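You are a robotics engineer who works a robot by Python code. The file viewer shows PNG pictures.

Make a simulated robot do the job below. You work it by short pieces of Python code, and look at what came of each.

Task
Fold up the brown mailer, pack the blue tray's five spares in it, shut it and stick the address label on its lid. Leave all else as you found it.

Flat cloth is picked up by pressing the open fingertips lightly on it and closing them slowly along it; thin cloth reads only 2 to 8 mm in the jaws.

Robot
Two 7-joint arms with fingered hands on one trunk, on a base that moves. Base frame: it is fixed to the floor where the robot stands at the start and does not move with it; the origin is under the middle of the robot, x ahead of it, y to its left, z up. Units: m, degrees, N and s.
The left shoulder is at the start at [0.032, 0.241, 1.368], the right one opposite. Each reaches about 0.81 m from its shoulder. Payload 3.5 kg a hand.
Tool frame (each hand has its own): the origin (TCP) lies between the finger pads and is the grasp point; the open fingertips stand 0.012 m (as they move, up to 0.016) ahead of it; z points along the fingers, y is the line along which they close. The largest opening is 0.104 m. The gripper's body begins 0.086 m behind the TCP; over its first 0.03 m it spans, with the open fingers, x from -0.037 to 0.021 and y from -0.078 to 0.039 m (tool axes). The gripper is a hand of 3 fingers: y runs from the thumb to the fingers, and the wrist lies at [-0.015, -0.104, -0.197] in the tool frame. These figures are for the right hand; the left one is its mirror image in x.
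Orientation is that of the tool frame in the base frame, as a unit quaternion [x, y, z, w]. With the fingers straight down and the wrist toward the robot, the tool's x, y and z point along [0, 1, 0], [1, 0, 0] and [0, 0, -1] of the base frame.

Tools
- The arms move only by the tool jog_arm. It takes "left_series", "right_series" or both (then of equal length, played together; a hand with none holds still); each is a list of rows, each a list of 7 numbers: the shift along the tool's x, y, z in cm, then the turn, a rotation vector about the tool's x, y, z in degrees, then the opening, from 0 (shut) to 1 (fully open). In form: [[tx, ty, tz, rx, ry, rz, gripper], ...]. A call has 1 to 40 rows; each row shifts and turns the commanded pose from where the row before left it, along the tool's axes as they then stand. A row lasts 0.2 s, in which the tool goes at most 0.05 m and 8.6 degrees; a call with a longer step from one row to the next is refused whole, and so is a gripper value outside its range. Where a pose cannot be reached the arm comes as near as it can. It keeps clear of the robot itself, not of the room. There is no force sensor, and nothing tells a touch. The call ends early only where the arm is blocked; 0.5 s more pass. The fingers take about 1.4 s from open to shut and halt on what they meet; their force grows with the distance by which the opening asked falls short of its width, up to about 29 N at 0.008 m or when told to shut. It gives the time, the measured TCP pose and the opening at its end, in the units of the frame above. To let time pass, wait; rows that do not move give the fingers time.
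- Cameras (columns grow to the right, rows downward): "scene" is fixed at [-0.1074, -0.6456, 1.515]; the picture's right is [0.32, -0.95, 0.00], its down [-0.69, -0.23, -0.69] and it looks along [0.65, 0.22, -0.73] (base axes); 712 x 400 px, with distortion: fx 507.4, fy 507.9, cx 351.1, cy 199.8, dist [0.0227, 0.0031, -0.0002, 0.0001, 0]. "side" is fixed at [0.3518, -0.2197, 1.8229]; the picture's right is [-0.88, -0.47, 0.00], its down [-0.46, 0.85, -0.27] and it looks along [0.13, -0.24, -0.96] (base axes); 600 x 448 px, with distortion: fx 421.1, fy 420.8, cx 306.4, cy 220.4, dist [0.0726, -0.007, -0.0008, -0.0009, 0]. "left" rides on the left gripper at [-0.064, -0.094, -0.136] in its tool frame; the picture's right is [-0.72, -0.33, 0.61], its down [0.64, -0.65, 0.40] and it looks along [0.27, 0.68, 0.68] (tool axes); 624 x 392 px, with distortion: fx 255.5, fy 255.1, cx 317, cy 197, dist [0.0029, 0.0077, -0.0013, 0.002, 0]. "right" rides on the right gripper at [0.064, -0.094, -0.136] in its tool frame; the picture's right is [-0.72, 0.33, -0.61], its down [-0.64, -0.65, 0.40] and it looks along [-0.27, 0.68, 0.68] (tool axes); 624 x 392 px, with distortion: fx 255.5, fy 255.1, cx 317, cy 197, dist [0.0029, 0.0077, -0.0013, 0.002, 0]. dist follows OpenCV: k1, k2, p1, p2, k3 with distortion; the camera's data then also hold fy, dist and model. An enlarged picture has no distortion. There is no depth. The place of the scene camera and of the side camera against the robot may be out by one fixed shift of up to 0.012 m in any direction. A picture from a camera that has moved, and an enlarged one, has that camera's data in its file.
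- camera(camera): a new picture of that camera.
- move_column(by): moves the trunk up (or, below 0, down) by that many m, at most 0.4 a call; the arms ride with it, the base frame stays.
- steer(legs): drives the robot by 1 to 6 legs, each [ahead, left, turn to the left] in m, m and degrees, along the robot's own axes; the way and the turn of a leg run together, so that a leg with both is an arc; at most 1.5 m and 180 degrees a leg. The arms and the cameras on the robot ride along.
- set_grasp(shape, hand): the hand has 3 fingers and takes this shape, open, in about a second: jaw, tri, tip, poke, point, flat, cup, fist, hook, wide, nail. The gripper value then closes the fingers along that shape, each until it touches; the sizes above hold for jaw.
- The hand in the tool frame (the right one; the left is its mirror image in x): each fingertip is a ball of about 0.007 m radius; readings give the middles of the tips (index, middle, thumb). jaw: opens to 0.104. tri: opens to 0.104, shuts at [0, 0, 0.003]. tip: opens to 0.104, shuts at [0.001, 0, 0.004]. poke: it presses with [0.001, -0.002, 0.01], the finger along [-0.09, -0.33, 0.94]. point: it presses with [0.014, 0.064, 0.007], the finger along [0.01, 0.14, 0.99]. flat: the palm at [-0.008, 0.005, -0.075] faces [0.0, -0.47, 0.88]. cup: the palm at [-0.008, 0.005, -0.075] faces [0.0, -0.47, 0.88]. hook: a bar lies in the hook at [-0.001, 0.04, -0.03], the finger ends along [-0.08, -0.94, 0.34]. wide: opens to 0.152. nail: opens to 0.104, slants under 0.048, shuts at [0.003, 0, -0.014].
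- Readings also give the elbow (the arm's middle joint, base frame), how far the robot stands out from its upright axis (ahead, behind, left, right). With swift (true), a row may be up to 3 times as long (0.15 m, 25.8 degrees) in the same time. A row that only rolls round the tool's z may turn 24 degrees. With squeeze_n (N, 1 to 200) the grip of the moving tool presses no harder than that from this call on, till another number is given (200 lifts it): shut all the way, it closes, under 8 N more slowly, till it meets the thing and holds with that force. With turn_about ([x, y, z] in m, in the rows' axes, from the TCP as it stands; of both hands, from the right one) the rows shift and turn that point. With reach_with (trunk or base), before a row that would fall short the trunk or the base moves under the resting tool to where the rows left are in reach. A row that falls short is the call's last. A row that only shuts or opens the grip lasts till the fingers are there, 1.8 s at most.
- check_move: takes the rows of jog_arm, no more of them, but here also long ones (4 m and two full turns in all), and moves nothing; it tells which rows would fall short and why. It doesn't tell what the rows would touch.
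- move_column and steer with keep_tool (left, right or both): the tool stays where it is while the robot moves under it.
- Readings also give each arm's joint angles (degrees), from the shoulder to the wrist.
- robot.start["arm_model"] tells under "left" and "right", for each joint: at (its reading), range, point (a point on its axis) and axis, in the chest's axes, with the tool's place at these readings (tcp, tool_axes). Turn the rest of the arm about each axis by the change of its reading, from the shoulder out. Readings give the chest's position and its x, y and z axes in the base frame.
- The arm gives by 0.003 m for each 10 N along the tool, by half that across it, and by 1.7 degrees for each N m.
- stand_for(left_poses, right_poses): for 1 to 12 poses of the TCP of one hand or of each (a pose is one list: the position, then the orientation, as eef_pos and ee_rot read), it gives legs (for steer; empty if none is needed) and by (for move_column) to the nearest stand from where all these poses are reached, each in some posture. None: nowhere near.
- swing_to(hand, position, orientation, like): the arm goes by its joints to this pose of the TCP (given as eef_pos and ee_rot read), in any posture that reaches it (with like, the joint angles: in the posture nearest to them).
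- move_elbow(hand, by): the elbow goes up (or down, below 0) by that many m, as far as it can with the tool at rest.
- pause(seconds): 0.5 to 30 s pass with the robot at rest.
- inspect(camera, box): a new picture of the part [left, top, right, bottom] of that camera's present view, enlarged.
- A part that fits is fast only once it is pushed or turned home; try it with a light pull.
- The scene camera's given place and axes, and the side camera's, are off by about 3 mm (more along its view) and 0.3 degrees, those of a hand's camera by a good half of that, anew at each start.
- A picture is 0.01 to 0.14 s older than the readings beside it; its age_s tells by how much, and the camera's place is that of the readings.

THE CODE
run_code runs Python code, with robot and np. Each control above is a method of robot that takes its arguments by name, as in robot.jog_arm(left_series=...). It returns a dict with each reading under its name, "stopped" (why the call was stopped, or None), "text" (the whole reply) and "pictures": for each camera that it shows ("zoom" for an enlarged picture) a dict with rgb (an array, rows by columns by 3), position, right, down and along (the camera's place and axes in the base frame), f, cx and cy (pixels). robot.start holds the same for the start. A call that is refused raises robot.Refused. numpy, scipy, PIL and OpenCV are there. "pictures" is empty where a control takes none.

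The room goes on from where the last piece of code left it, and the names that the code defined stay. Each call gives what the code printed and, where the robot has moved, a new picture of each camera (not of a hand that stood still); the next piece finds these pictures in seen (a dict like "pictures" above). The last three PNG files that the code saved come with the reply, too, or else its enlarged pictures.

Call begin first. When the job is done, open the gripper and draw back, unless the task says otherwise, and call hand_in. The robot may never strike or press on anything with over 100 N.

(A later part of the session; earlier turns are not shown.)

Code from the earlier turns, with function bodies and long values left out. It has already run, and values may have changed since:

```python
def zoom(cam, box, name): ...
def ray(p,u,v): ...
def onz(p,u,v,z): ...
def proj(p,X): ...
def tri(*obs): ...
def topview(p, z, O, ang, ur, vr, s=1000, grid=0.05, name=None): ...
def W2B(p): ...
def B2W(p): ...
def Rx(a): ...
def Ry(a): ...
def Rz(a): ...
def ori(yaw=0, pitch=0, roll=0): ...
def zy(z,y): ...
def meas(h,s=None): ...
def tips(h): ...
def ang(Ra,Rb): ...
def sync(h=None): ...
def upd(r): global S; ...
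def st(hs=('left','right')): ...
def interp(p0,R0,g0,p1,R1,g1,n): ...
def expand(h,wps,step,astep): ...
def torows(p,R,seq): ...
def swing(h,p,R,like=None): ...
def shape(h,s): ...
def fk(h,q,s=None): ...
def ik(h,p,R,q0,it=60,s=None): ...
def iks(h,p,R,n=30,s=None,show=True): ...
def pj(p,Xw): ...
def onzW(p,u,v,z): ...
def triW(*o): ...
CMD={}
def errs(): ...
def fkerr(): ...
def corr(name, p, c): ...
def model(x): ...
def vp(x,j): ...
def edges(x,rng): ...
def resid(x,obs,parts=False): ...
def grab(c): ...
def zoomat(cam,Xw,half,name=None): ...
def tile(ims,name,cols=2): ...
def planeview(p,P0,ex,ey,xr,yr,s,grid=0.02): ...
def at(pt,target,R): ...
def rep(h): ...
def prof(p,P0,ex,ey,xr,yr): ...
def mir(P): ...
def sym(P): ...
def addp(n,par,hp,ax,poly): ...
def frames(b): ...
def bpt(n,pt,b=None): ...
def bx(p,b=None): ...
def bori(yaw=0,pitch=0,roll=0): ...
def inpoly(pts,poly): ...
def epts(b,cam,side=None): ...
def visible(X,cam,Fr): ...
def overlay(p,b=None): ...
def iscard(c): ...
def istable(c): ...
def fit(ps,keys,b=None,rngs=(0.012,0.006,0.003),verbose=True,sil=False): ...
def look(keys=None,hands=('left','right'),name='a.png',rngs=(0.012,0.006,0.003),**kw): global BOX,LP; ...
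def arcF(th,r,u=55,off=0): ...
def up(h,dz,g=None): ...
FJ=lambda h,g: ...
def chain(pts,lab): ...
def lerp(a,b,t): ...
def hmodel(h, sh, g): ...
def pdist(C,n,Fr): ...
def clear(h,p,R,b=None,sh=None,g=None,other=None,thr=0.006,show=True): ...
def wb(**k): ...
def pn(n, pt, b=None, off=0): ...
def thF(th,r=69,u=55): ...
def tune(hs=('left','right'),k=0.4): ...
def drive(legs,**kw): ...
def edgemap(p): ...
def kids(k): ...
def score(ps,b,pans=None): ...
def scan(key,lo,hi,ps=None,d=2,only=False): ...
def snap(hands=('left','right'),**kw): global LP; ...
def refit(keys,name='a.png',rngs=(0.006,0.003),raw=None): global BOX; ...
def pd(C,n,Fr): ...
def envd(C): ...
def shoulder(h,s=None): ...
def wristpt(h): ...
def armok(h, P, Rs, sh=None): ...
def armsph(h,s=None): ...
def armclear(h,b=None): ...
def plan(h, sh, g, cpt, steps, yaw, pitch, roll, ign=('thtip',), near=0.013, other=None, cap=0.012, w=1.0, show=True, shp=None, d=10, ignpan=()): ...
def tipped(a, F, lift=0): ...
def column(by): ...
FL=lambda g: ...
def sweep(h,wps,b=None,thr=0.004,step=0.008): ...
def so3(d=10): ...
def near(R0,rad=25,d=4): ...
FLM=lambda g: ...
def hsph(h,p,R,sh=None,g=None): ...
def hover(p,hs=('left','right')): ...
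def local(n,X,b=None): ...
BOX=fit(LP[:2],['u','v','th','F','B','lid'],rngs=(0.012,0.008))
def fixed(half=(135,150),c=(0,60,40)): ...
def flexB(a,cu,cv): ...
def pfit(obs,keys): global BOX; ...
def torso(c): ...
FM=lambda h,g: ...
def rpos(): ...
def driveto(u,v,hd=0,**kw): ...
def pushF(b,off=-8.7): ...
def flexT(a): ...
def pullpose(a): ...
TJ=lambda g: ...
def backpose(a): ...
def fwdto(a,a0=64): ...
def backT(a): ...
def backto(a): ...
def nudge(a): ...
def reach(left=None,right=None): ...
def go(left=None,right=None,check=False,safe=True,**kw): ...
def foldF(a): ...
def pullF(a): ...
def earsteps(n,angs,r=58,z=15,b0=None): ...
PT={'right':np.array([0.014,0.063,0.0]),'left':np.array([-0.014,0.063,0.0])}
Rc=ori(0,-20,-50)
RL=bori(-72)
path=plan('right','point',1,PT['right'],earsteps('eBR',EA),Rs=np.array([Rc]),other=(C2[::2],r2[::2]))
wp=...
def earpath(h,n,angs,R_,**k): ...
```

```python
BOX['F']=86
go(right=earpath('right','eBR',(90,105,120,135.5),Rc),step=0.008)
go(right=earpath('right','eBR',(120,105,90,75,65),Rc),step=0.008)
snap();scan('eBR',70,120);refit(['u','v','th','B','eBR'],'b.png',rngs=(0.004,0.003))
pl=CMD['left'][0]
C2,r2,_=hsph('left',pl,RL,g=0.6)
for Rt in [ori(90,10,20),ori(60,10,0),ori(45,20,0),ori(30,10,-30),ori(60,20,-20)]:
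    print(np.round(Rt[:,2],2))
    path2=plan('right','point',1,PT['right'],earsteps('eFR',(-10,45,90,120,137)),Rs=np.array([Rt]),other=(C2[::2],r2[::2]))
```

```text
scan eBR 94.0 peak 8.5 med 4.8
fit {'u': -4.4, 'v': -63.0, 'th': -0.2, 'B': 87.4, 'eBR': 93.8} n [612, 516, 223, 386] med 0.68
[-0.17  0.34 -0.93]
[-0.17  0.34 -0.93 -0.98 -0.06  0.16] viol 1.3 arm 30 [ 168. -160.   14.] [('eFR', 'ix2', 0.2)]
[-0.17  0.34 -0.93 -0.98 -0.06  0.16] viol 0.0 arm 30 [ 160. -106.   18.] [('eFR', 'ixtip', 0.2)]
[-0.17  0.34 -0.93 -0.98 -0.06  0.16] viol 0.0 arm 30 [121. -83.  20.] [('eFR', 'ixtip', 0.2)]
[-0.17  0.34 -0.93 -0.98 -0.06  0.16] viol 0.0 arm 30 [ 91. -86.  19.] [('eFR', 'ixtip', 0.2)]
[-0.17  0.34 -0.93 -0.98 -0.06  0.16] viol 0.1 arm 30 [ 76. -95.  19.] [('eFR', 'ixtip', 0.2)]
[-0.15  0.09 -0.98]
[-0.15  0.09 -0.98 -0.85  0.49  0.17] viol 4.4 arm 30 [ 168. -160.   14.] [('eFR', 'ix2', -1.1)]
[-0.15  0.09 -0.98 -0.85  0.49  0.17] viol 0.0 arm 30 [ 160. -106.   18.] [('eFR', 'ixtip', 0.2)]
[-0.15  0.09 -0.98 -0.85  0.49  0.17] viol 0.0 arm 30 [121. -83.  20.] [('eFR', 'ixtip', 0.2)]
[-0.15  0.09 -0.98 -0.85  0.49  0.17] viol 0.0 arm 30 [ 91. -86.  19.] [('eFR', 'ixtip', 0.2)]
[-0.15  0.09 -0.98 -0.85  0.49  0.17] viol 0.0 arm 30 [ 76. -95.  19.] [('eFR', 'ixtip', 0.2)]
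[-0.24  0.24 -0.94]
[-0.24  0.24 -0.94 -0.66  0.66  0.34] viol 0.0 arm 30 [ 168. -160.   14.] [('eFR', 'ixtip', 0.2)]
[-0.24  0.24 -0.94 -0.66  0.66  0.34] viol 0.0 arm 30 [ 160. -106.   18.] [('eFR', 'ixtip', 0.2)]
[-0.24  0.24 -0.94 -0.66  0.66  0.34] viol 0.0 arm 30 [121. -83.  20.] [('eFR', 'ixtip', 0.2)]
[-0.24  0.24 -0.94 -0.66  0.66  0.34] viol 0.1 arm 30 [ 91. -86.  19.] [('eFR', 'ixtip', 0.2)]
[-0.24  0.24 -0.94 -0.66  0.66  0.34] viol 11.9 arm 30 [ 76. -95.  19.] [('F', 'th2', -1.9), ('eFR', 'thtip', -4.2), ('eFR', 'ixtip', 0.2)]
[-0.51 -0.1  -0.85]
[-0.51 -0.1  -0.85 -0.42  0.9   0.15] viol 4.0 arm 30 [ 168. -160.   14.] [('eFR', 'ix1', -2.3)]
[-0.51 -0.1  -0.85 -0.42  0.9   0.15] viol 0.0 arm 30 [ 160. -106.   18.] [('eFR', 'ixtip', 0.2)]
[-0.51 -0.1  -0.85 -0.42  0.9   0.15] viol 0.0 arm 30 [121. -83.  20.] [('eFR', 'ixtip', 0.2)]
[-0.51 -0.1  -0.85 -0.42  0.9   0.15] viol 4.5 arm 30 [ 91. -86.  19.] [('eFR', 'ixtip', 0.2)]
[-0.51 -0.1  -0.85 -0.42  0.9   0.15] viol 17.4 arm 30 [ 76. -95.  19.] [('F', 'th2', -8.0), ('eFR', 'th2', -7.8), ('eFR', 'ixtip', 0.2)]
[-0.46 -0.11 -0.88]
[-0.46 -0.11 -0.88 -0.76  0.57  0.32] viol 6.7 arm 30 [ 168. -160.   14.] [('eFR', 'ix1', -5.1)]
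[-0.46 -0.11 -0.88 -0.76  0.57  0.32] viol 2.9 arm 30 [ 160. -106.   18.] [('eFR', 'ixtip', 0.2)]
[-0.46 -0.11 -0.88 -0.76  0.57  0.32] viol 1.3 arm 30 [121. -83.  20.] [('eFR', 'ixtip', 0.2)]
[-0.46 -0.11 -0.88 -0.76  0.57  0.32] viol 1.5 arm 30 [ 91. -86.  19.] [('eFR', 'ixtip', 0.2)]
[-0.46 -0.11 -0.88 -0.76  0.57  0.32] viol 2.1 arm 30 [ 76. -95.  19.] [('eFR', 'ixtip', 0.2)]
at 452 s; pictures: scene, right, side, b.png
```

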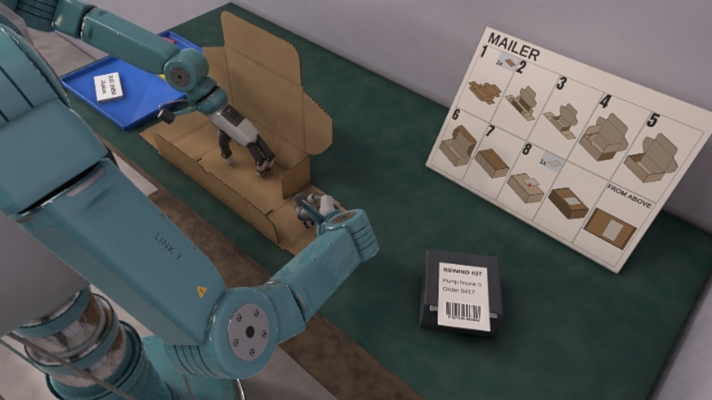

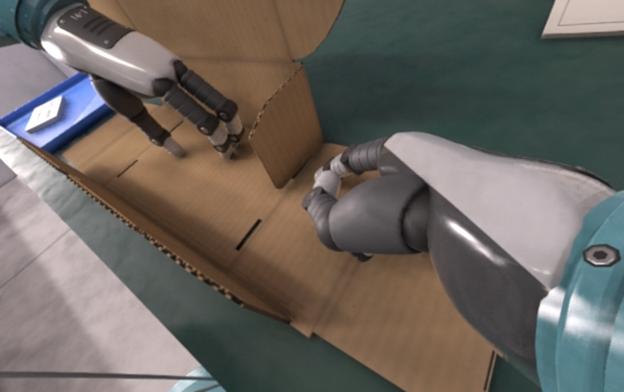

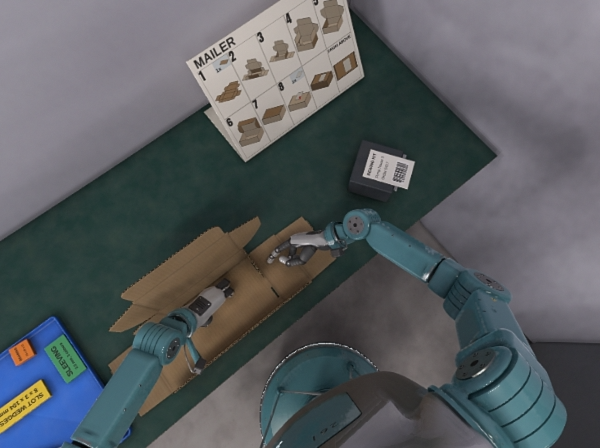

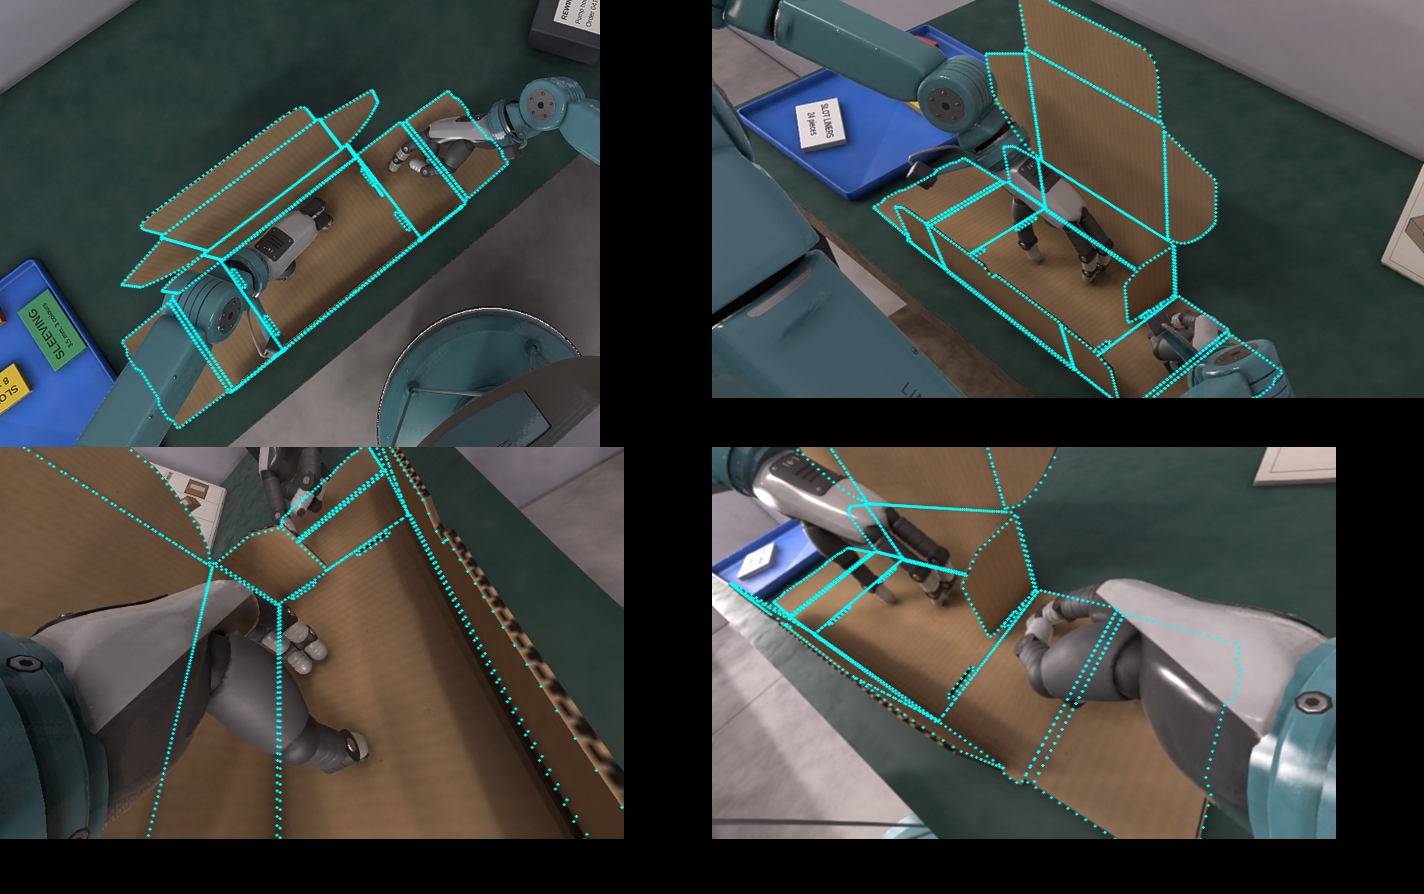

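```python
Rf=ori(90,10,22)
st0=earsteps('eFR',(-12,))[0][1]
wp=[(at(PT['right'],[0.23,-0.05,0.04],Rc),Rc,1),(at(PT['right'],[0.24,-0.12,0.06],ori(45,0,-10)),ori(45,0,-10),1),(at(PT['right'],[0.23,-0.19,0.04],Rf),Rf,1),(at(PT['right'],st0+[0,-0.005,0.004],Rf),Rf,1)]
sweep('right',wp,thr=0.01)
go(right=wp,step=0.02);tune('right');rep('right')
go(right=earpath('right','eFR',(0,15,30,45,60,75,90),Rf),step=0.008)
BOX['eFR']=88;snap();refit(['u','v','th','eFR'],'a.png',rngs=(0.004,0.003))
```

```text
sweep {('SR', 'ix'): (9.8, [178, -96, 22])}
right err [-0.4 -0.3 -0.6] rot [-0.   0.1 -0.1] tips [[167.0, -166.2, 17.3], [245.8, -161.4, 67.2], [203.3, -178.3, 35.0]] w 0.0
fit {'u': -4.4, 'v': -62.7, 'th': -0.2, 'eFR': 89.0} n [633, 488, 252, 140] med 0.65
at 462 s; pictures: scene, right, side, a.png
```

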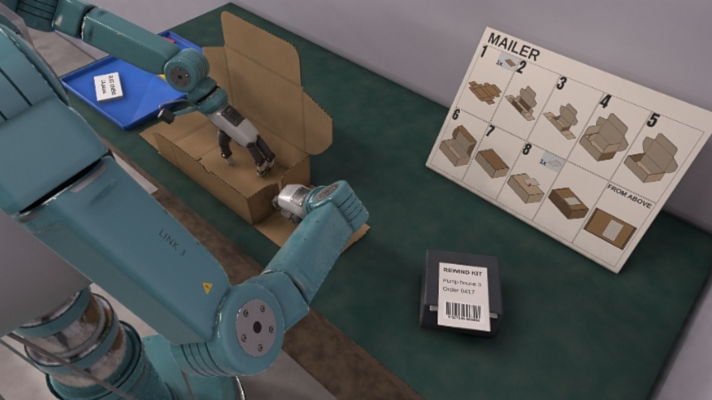

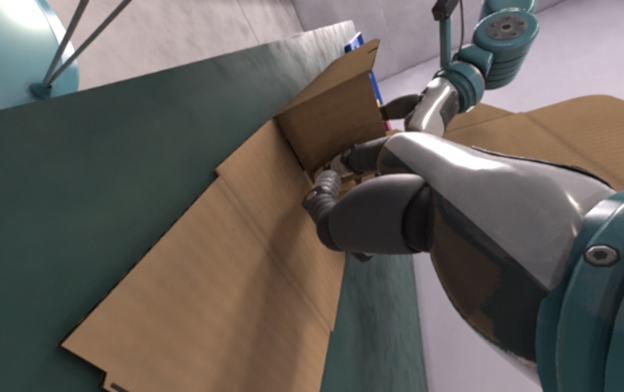

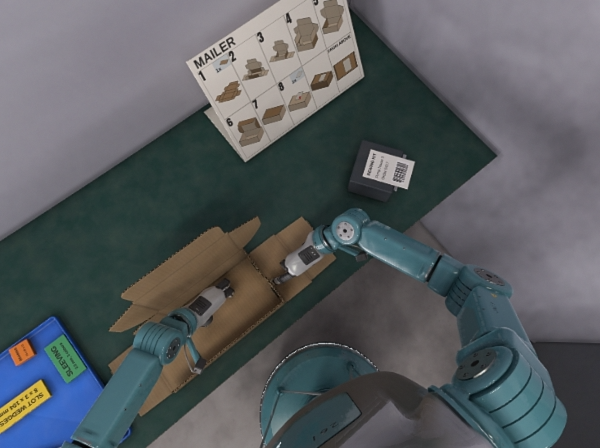

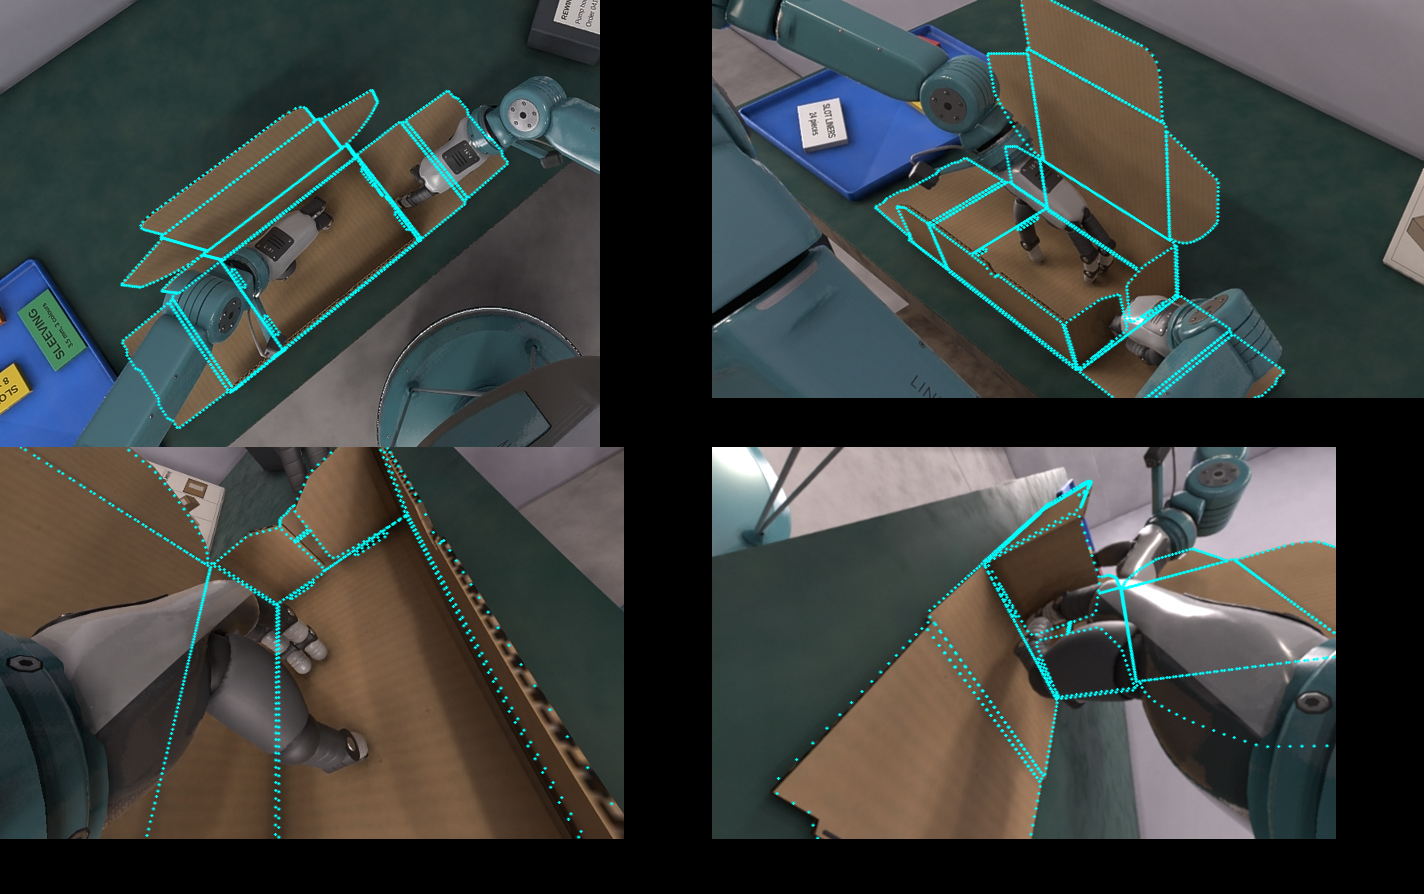

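```python
go(right=earpath('right','eFR',(105,120,130),Rf),step=0.008)
snap(hands=('left',));scan('eFR',110,145,only=True)
go(right=earpath('right','eFR',(120,105,90,75,62),Rf),step=0.008)
snap();scan('eFR',65,120,only=True);refit(['u','v','th','eFR','eBR','B'],'a.png',rngs=(0.004,0.003))
```

```text
scan eFR 132.0 peak 5.8 med 3.3
scan eFR 85.0 peak 7.4 med 4.4
fit {'u': -4.5, 'v': -63.1, 'th': -0.2, 'eFR': 85.4, 'eBR': 93.7, 'B': 87.3} n [620, 486, 227, 165] med 0.59
at 466 s; pictures: scene, right, side, a.png
```

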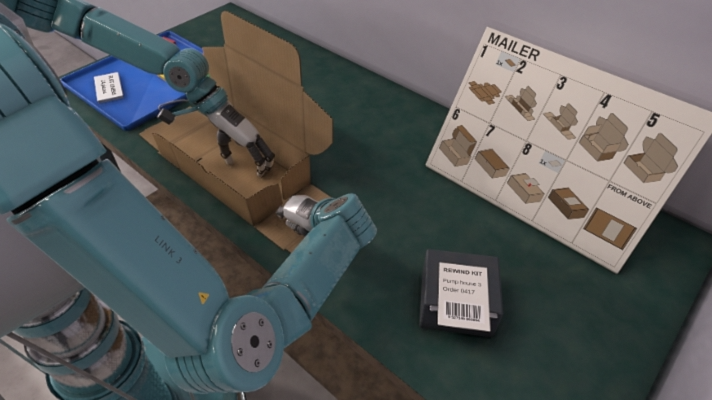

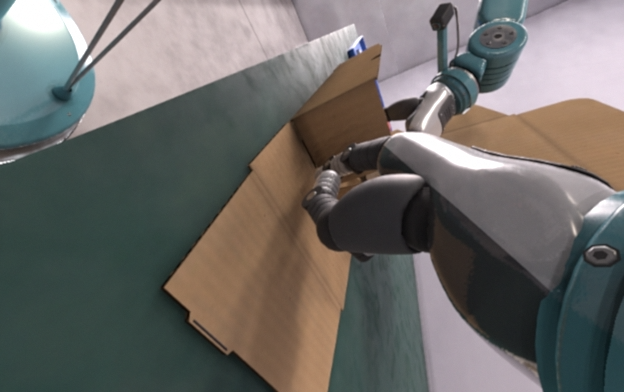

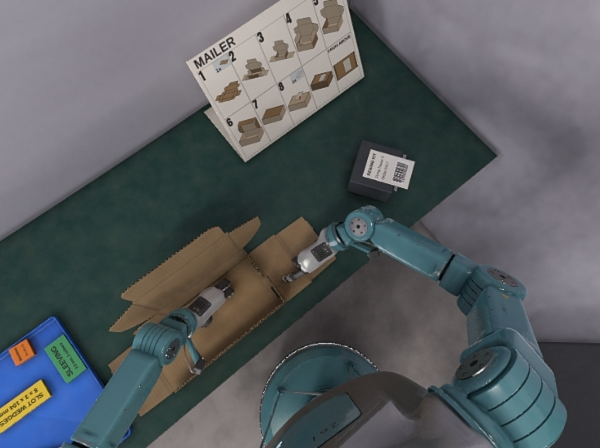

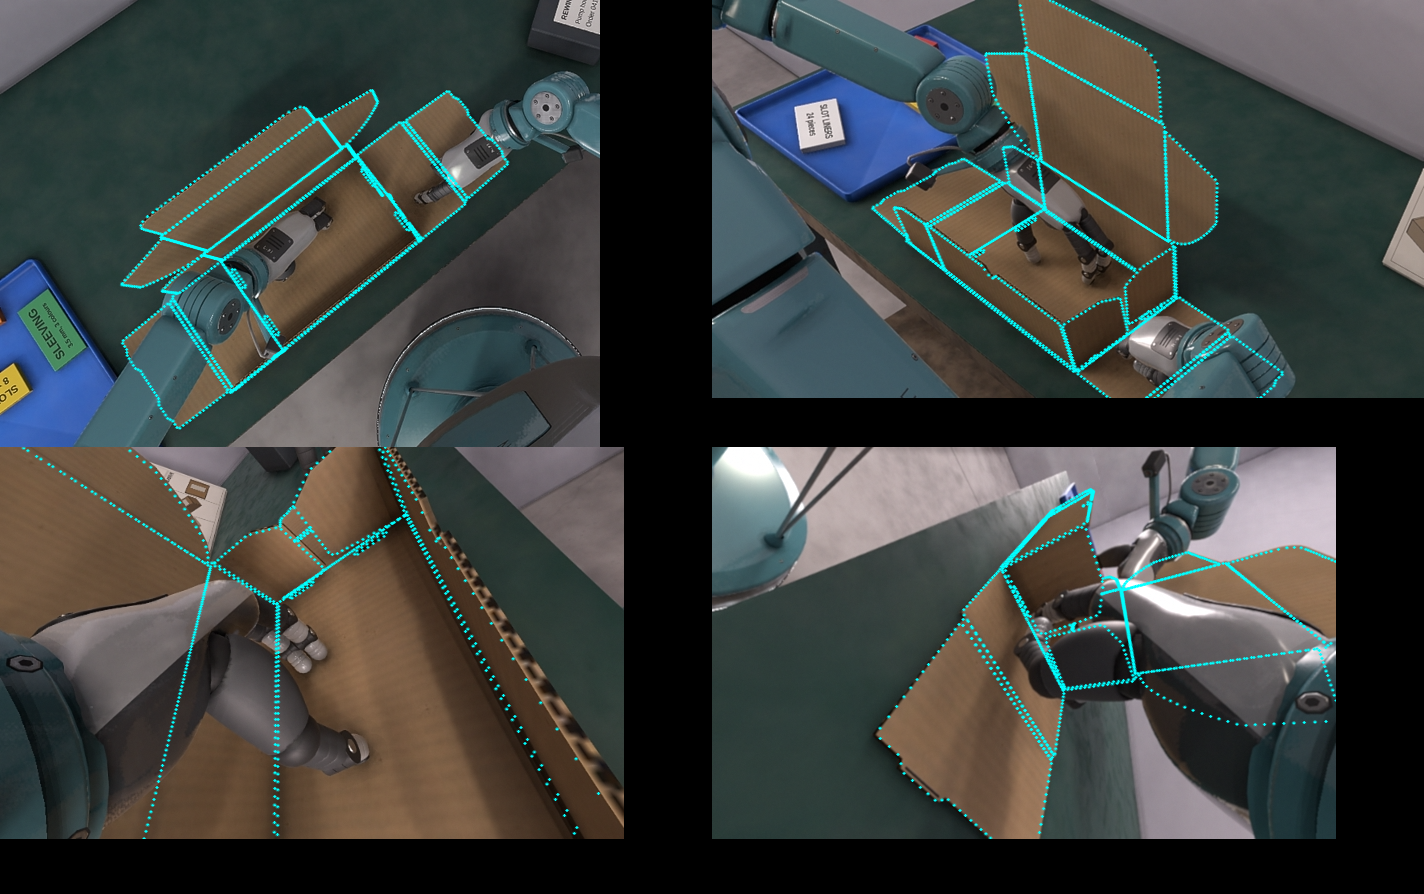

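```python
go(right=earpath('right','eFR',(90,105,120,134.5),Rf),step=0.008)
go(right=earpath('right','eFR',(120,105,90,75,62),Rf),step=0.008)
snap();scan('eFR',65,120,only=True);refit(['eFR'],'a.png',rngs=(0.004,0.003))
MX=np.diag([-1.,1,1])
def mR(R): return MX@R@MX
# lift both
wl=[up('left',0.12),(np.array([-0.12,-0.10,0.15]),bori(-60),0.6),(np.array([-0.23,-0.12,0.16]),bori(-20),0.6)]
sweep('left',wl,thr=0.01)
wr=[(CMD['right'][0]+[0.03,0,0.03],None,1),(CMD['right'][0]+[0.03,0,0.15],bori(72),1)]
sweep('right',wr,thr=0.01)
go(left=wl,right=wr,step=0.02)
shape('right','jaw');shape('left','point')
pr=bx([15,18,8]);RR=bori(72)
wr=[(pr+[0,-0.01,0.15],RR,0.6),(pr+[0,0,0.02],RR,0.6)]
sweep('right',wr,thr=0.01)
go(right=wr,step=0.02);tune('right');rep('right')
```

```text
scan eFR 91.0 peak 7.8 med 4.8
fit {'eFR': 91.5} n [638, 534, 248, 153] med 0.69
sweep {('floor', 'th'): (5.5, [-19, -45, 16]), ('floor', 'ix'): (4.0, [-19, -45, 16]), ('floor', 'md'): (3.5, [-19, -45, 16]), ('table', 'md'): (6.5, [-19, -45, 16])}
sweep {}
sweep {}
right err [-1.   1.4 -0.7] rot [-0.1 -0.2  0.1] tips [[-28.6, -37.3, 22.5], [-23.8, -20.2, 22.6], [45.8, -54.6, 24.1]] w 0.0623
at 481 s; pictures: scene, right, left, side, a.png
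```

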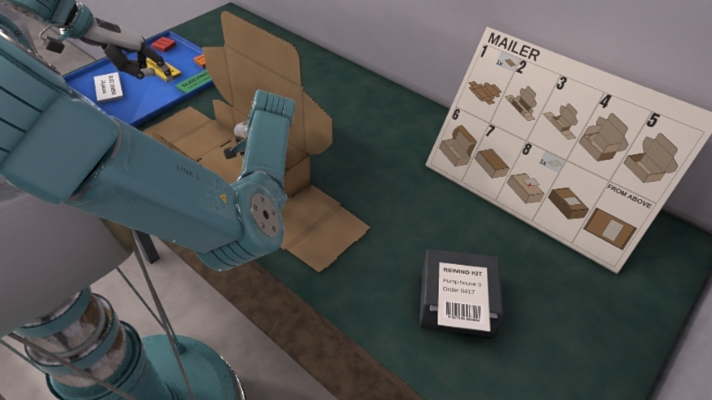

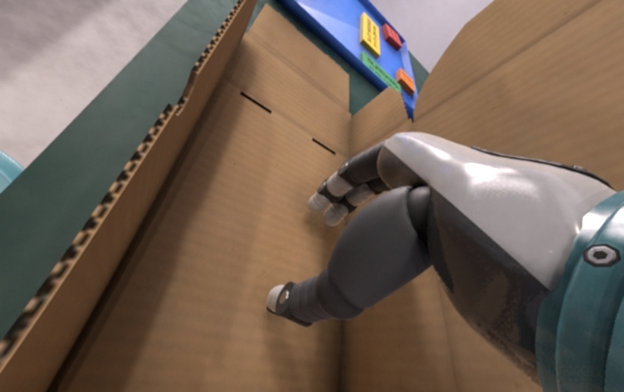

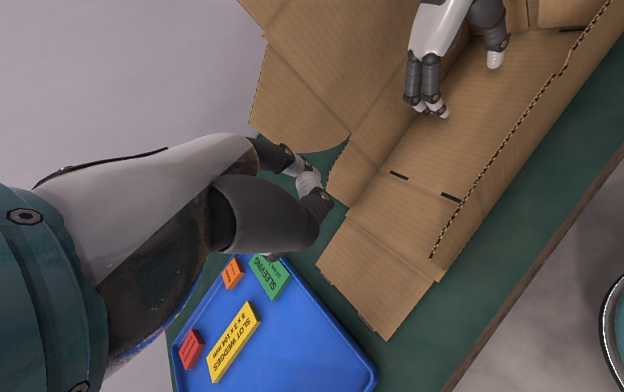

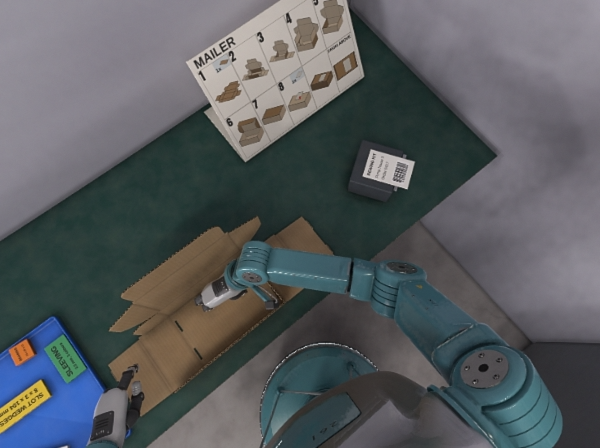

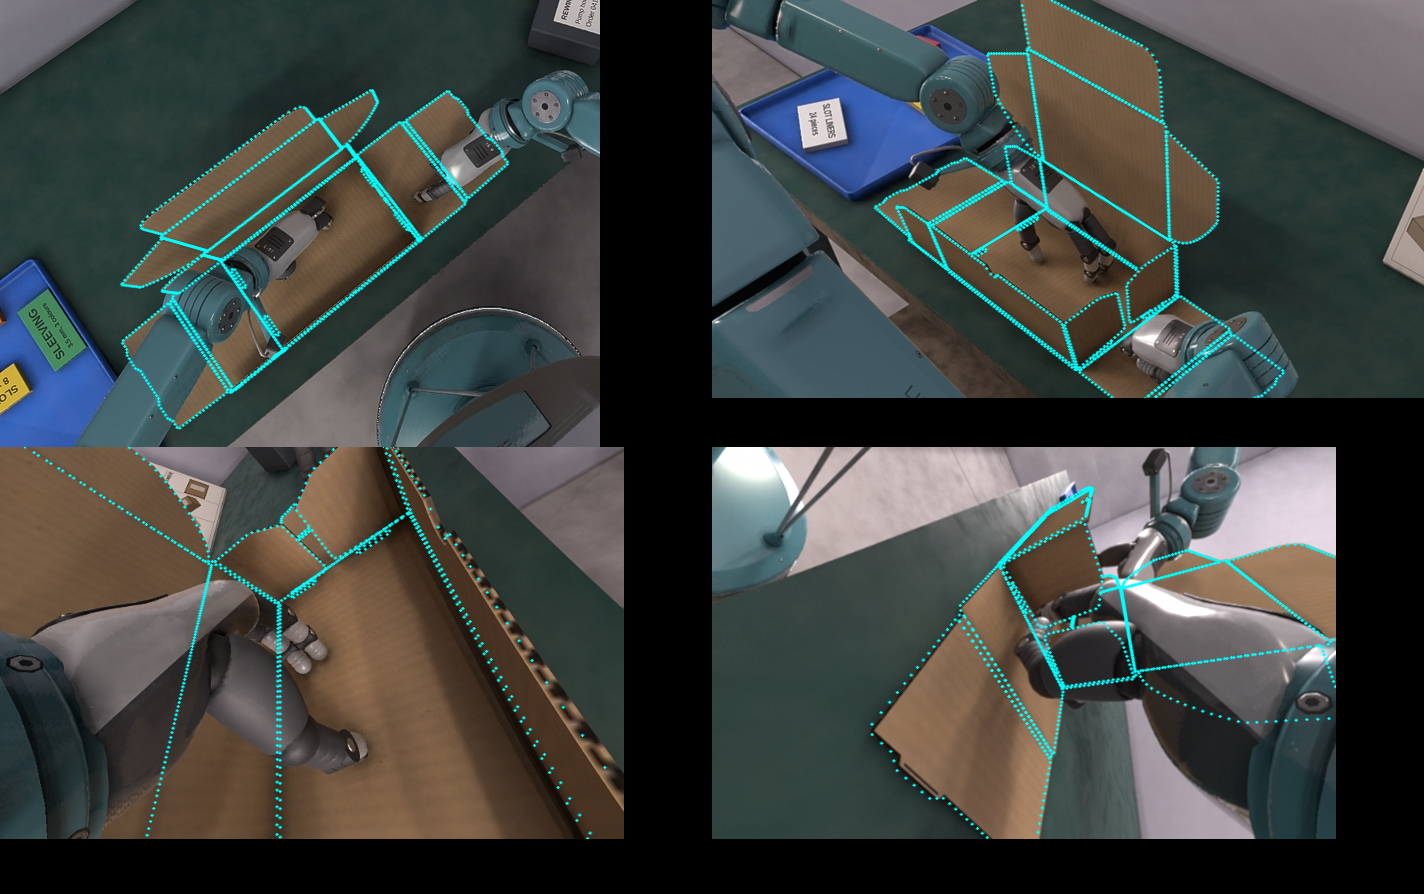

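```python
BOX['F']=85
go(right=[(pr,RR,0.6)],step=0.01)
RcL=mR(Rc);RfL=mR(Rf)
st0=earsteps('eBL',(-12,))[0][1]
wp=[(at(PT['left'],[-0.268,-0.03,0.10],RcL),RcL,1),(at(PT['left'],[-0.245,0.06,0.055],RcL),RcL,1),(at(PT['left'],st0+[-0.005,0.008,0.004],RcL),RcL,1)]
sweep('left',wp,thr=0.01)
print('env',min((envd(hsph('left',p,R_)[0])-hsph('left',p,R_)[1]).min() for p,R_,g in expand('left',wp,0.01,4)))
go(left=wp,step=0.02);tune('left');rep('left')
go(left=earpath('left','eBL',(0,15,30,45,60,75,90,105,120,131),RcL),step=0.008)
snap(hands=('right',));scan('eBL',110,145,only=True)
go(left=earpath('left','eBL',(120,105,90,75,65),RcL),step=0.008)
snap();scan('eBL',65,120,only=True);refit(['u','v','th','eBL','B'],'a.png',rngs=(0.004,0.003))
```

```text
sweep {('eBL', 'th'): (6.0, [-207, -16, 22])}
env 0.012496705451071954
left err [1.3 0.1 0. ] rot [ 0.   0.1 -0.1] tips [[-178.6, 43.6, 19.0], [-254.1, -2.5, 50.0], [-203.8, 22.4, 45.5]] w 0.096
scan eBL 128.0 peak 6.2 med 4.5
scan eBL 83.0 peak 8.5 med 4.8
fit {'u': -4.5, 'v': -62.6, 'th': -0.2, 'eBL': 84.0, 'B': 86.5} n [612, 351, 386, 209] med 0.60
at 493 s; pictures: scene, right, left, side, a.png
```

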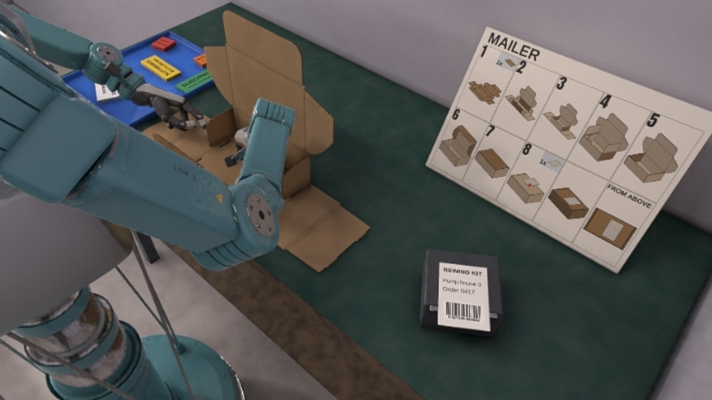

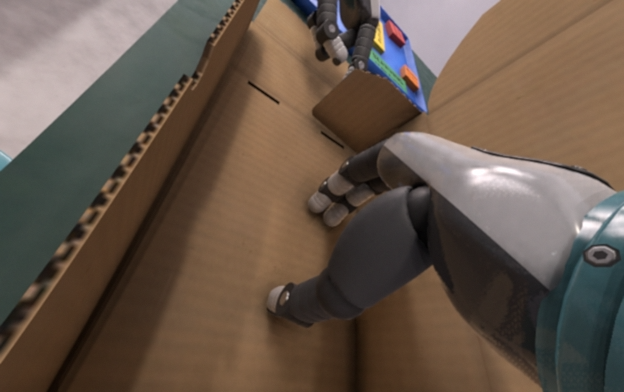

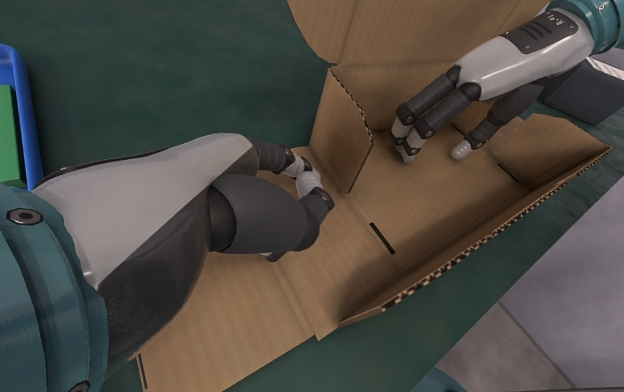

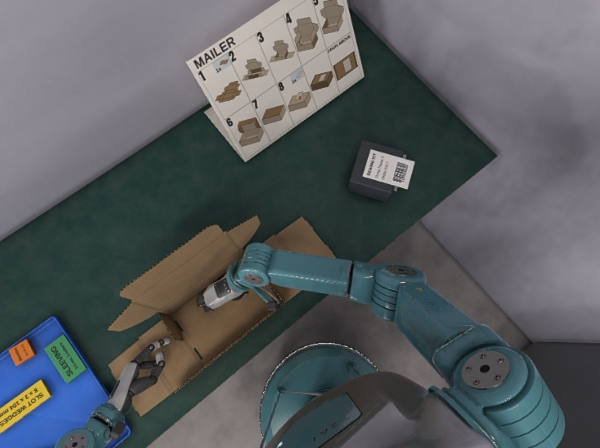

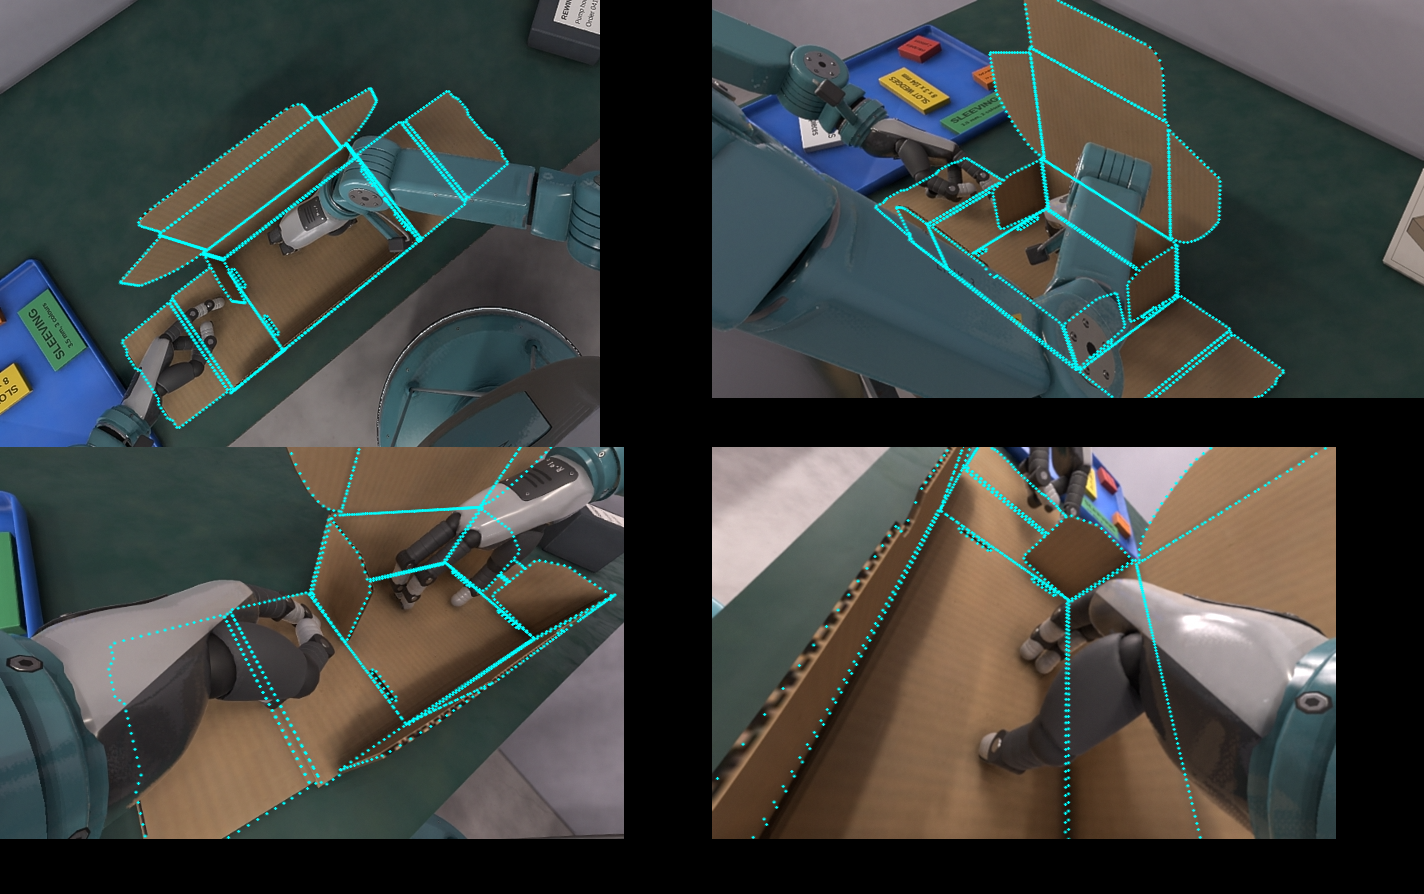

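```python
go(left=earpath('left','eBL',(90,105,120,136),RcL),step=0.008)
go(left=earpath('left','eBL',(120,105,90,75,65),RcL),step=0.008)
snap();scan('eBL',65,120,only=True);refit(['eBL','B'],'a.png',rngs=(0.004,0.003))
st0=earsteps('eFL',(-12,))[0][1]
Rm=mR(ori(45,0,-10))
wp=[(at(PT['left'],[-0.238,-0.05,0.045],RcL),RcL,1),(at(PT['left'],[-0.248,-0.12,0.06],Rm),Rm,1),(at(PT['left'],[-0.238,-0.19,0.04],RfL),RfL,1),(at(PT['left'],st0+[0,-0.005,0.004],RfL),RfL,1)]
sweep('left',wp,thr=0.01)
print('env',min((envd(hsph('left',p,R_)[0])-hsph('left',p,R_)[1]).min() for p,R_,g in expand('left',wp,0.01,4)))
go(left=wp,step=0.02);tune('left');rep('left')
go(left=earpath('left','eFL',(0,15,30,45,60,75,90,105,120,133),RfL),step=0.008)
snap(hands=('right',));scan('eFL',110,145,only=True)
go(left=earpath('left','eFL',(120,105,90,75,62),RfL),step=0.008)
snap();scan('eFL',65,120,only=True);refit(['u','v','th','eFL','eBL','B'],'a.png',rngs=(0.004,0.003))
```

```text
scan eBL 91.0 peak 8.7 med 4.8
fit {'eBL': 91.6, 'B': 84.8} n [606, 351, 396, 201] med 0.64
sweep {}
env 0.011650234724974343
left err [-0.8 -0.5  0.9] rot [ 0.  -0.   0.1] tips [[-178.4, -166.2, 19.0], [-257.1, -160.2, 69.3], [-214.7, -178.1, 36.9]] w 0.0
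scan eFL 132.0 peak 5.6 med 3.9
scan eFL 89.0 peak 7.8 med 4.9
fit {'u': -4.4, 'v': -62.5, 'th': -0.2, 'eFL': 89.4, 'eBL': 91.3, 'B': 84.7} n [633, 401, 301, 243] med 0.58
at 512 s; pictures: scene, left, side, a.png
```

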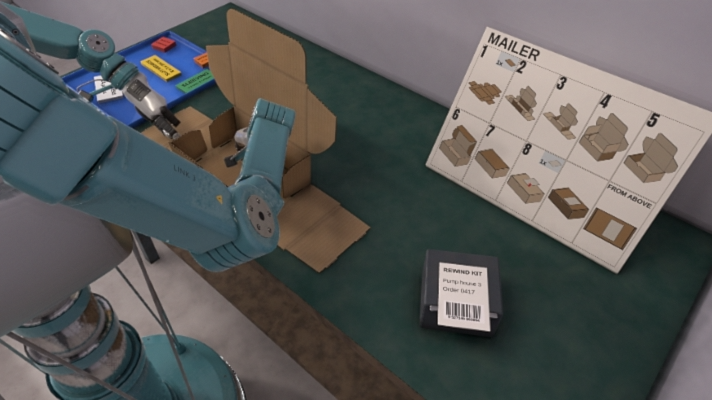

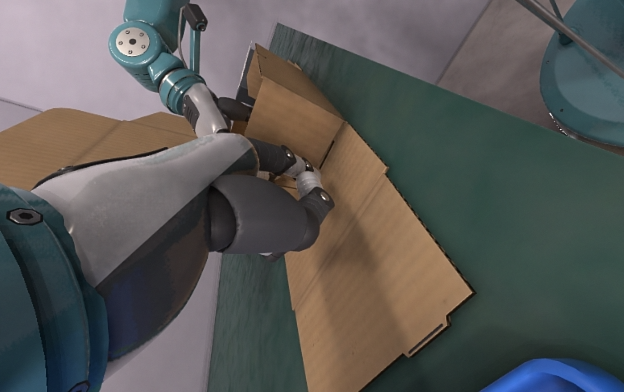

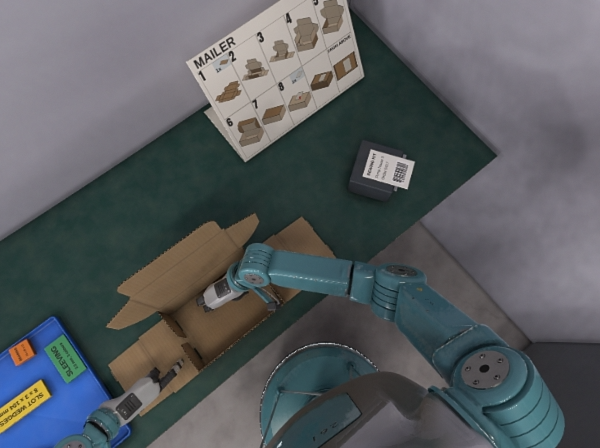

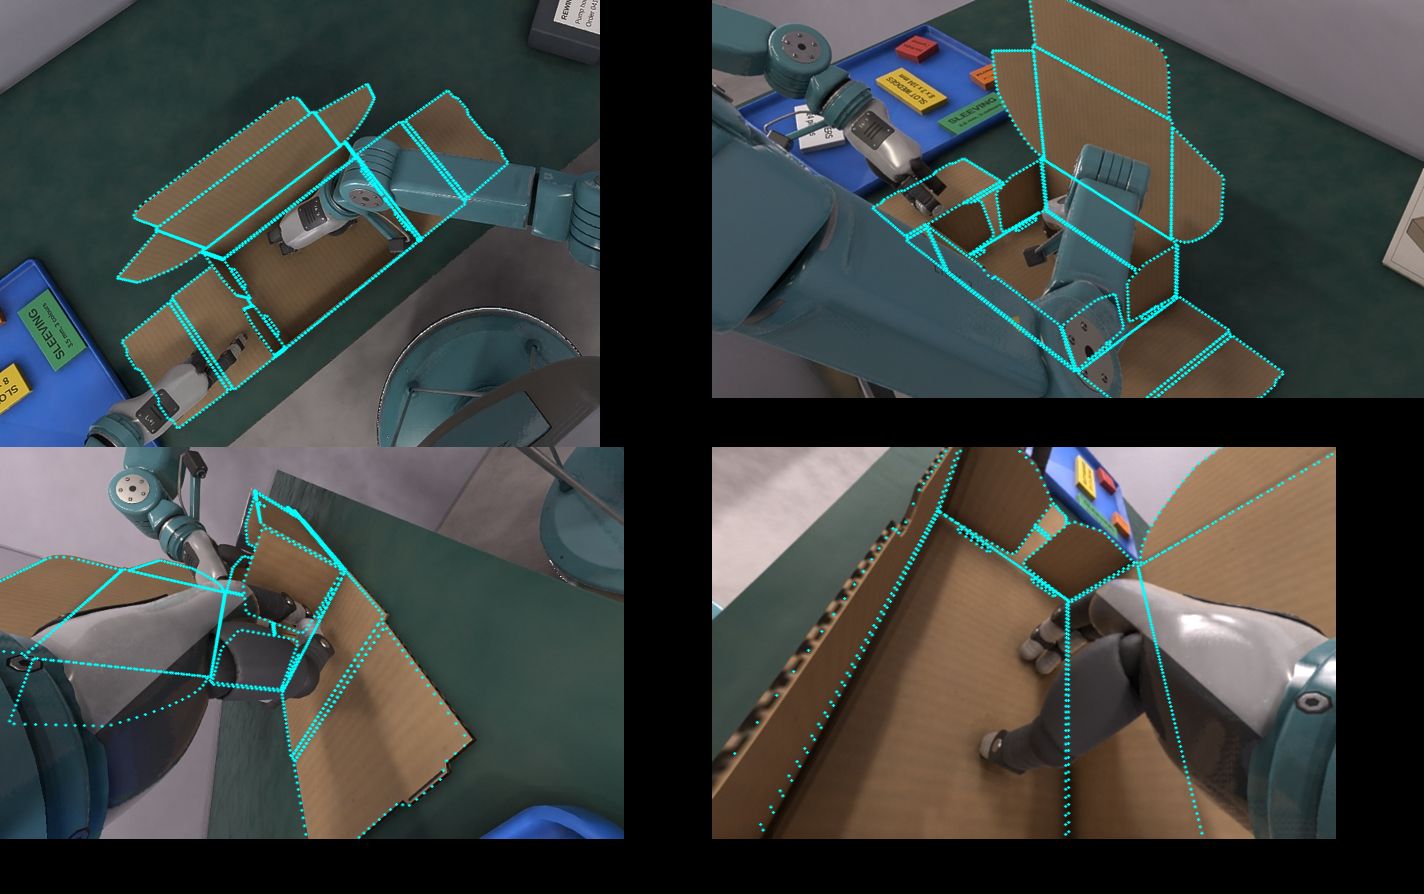

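```python
wl=[(CMD['left'][0]+[-0.03,-0.01,0.03],None,1),(np.array([-0.28,-0.17,0.16]),ori(-45,20,0),1)]
sweep('left',wl,thr=0.01)
go(left=wl,right=[up('right',0.12)],step=0.02)
driveto(0.0,-0.55,0,keep_tool='both')
Rt=bori(25,0);g=0.8
c,r_,l=hmodel('right','jaw',g);tht=c[l.index('thtip')];print(tht)
def tow(b,gap=0): return at(tht,bx([0,-76.4+8.7-1+gap,14],b),Rt)
wr=[(tow(BOX,10)+[0,0,0.11],Rt,g),(tow(BOX,10),Rt,g)]
sweep('right',wr,thr=0.01);print(clear('right',tow(BOX),Rt,g=g))
go(right=wr,step=0.02);tune('right');rep('right')
go(right=[(tow(wb(v=-100)),Rt,g)],step=0.008)
BOX['v']=-100;snap();refit(['u','v','th','B'],'a.png',rngs=(0.008,0.004))
```

```text
sweep {}
base [   0. -551.] -0.6239469911623203
[ 0.     -0.0487  0.0018]
sweep {('floor', 'th'): (5.0, [-25, -77, 16]), ('floor', 'ix'): (3.8, [-25, -77, 16]), ('floor', 'md'): (3.0, [-25, -77, 16]), ('table', 'md'): (6.0, [-25, -77, 16])}
[('floor', 'thtip', 5.0), ('floor', 'ixtip', 3.8), ('floor', 'mdtip', 3.0), ('F', 'thtip', 0.3)]
[('floor', 'thtip', 5.0), ('floor', 'ixtip', 3.8), ('floor', 'mdtip', 3.0), ('F', 'thtip', 0.3)]
right err [ 2.  -1.1 -1.3] rot [-0.1  0.   0. ] tips [[-47.4, -37.7, 9.4], [-32.2, -30.9, 9.3], [-0.8, -125.1, 10.4]] w 0.0833
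fit {'u': -6.3, 'v': -103.1, 'th': -1.0, 'B': 84.8} n [713, 483, 577, 330] med 0.74
at 523 s; pictures: scene, right, left, side, a.png
```

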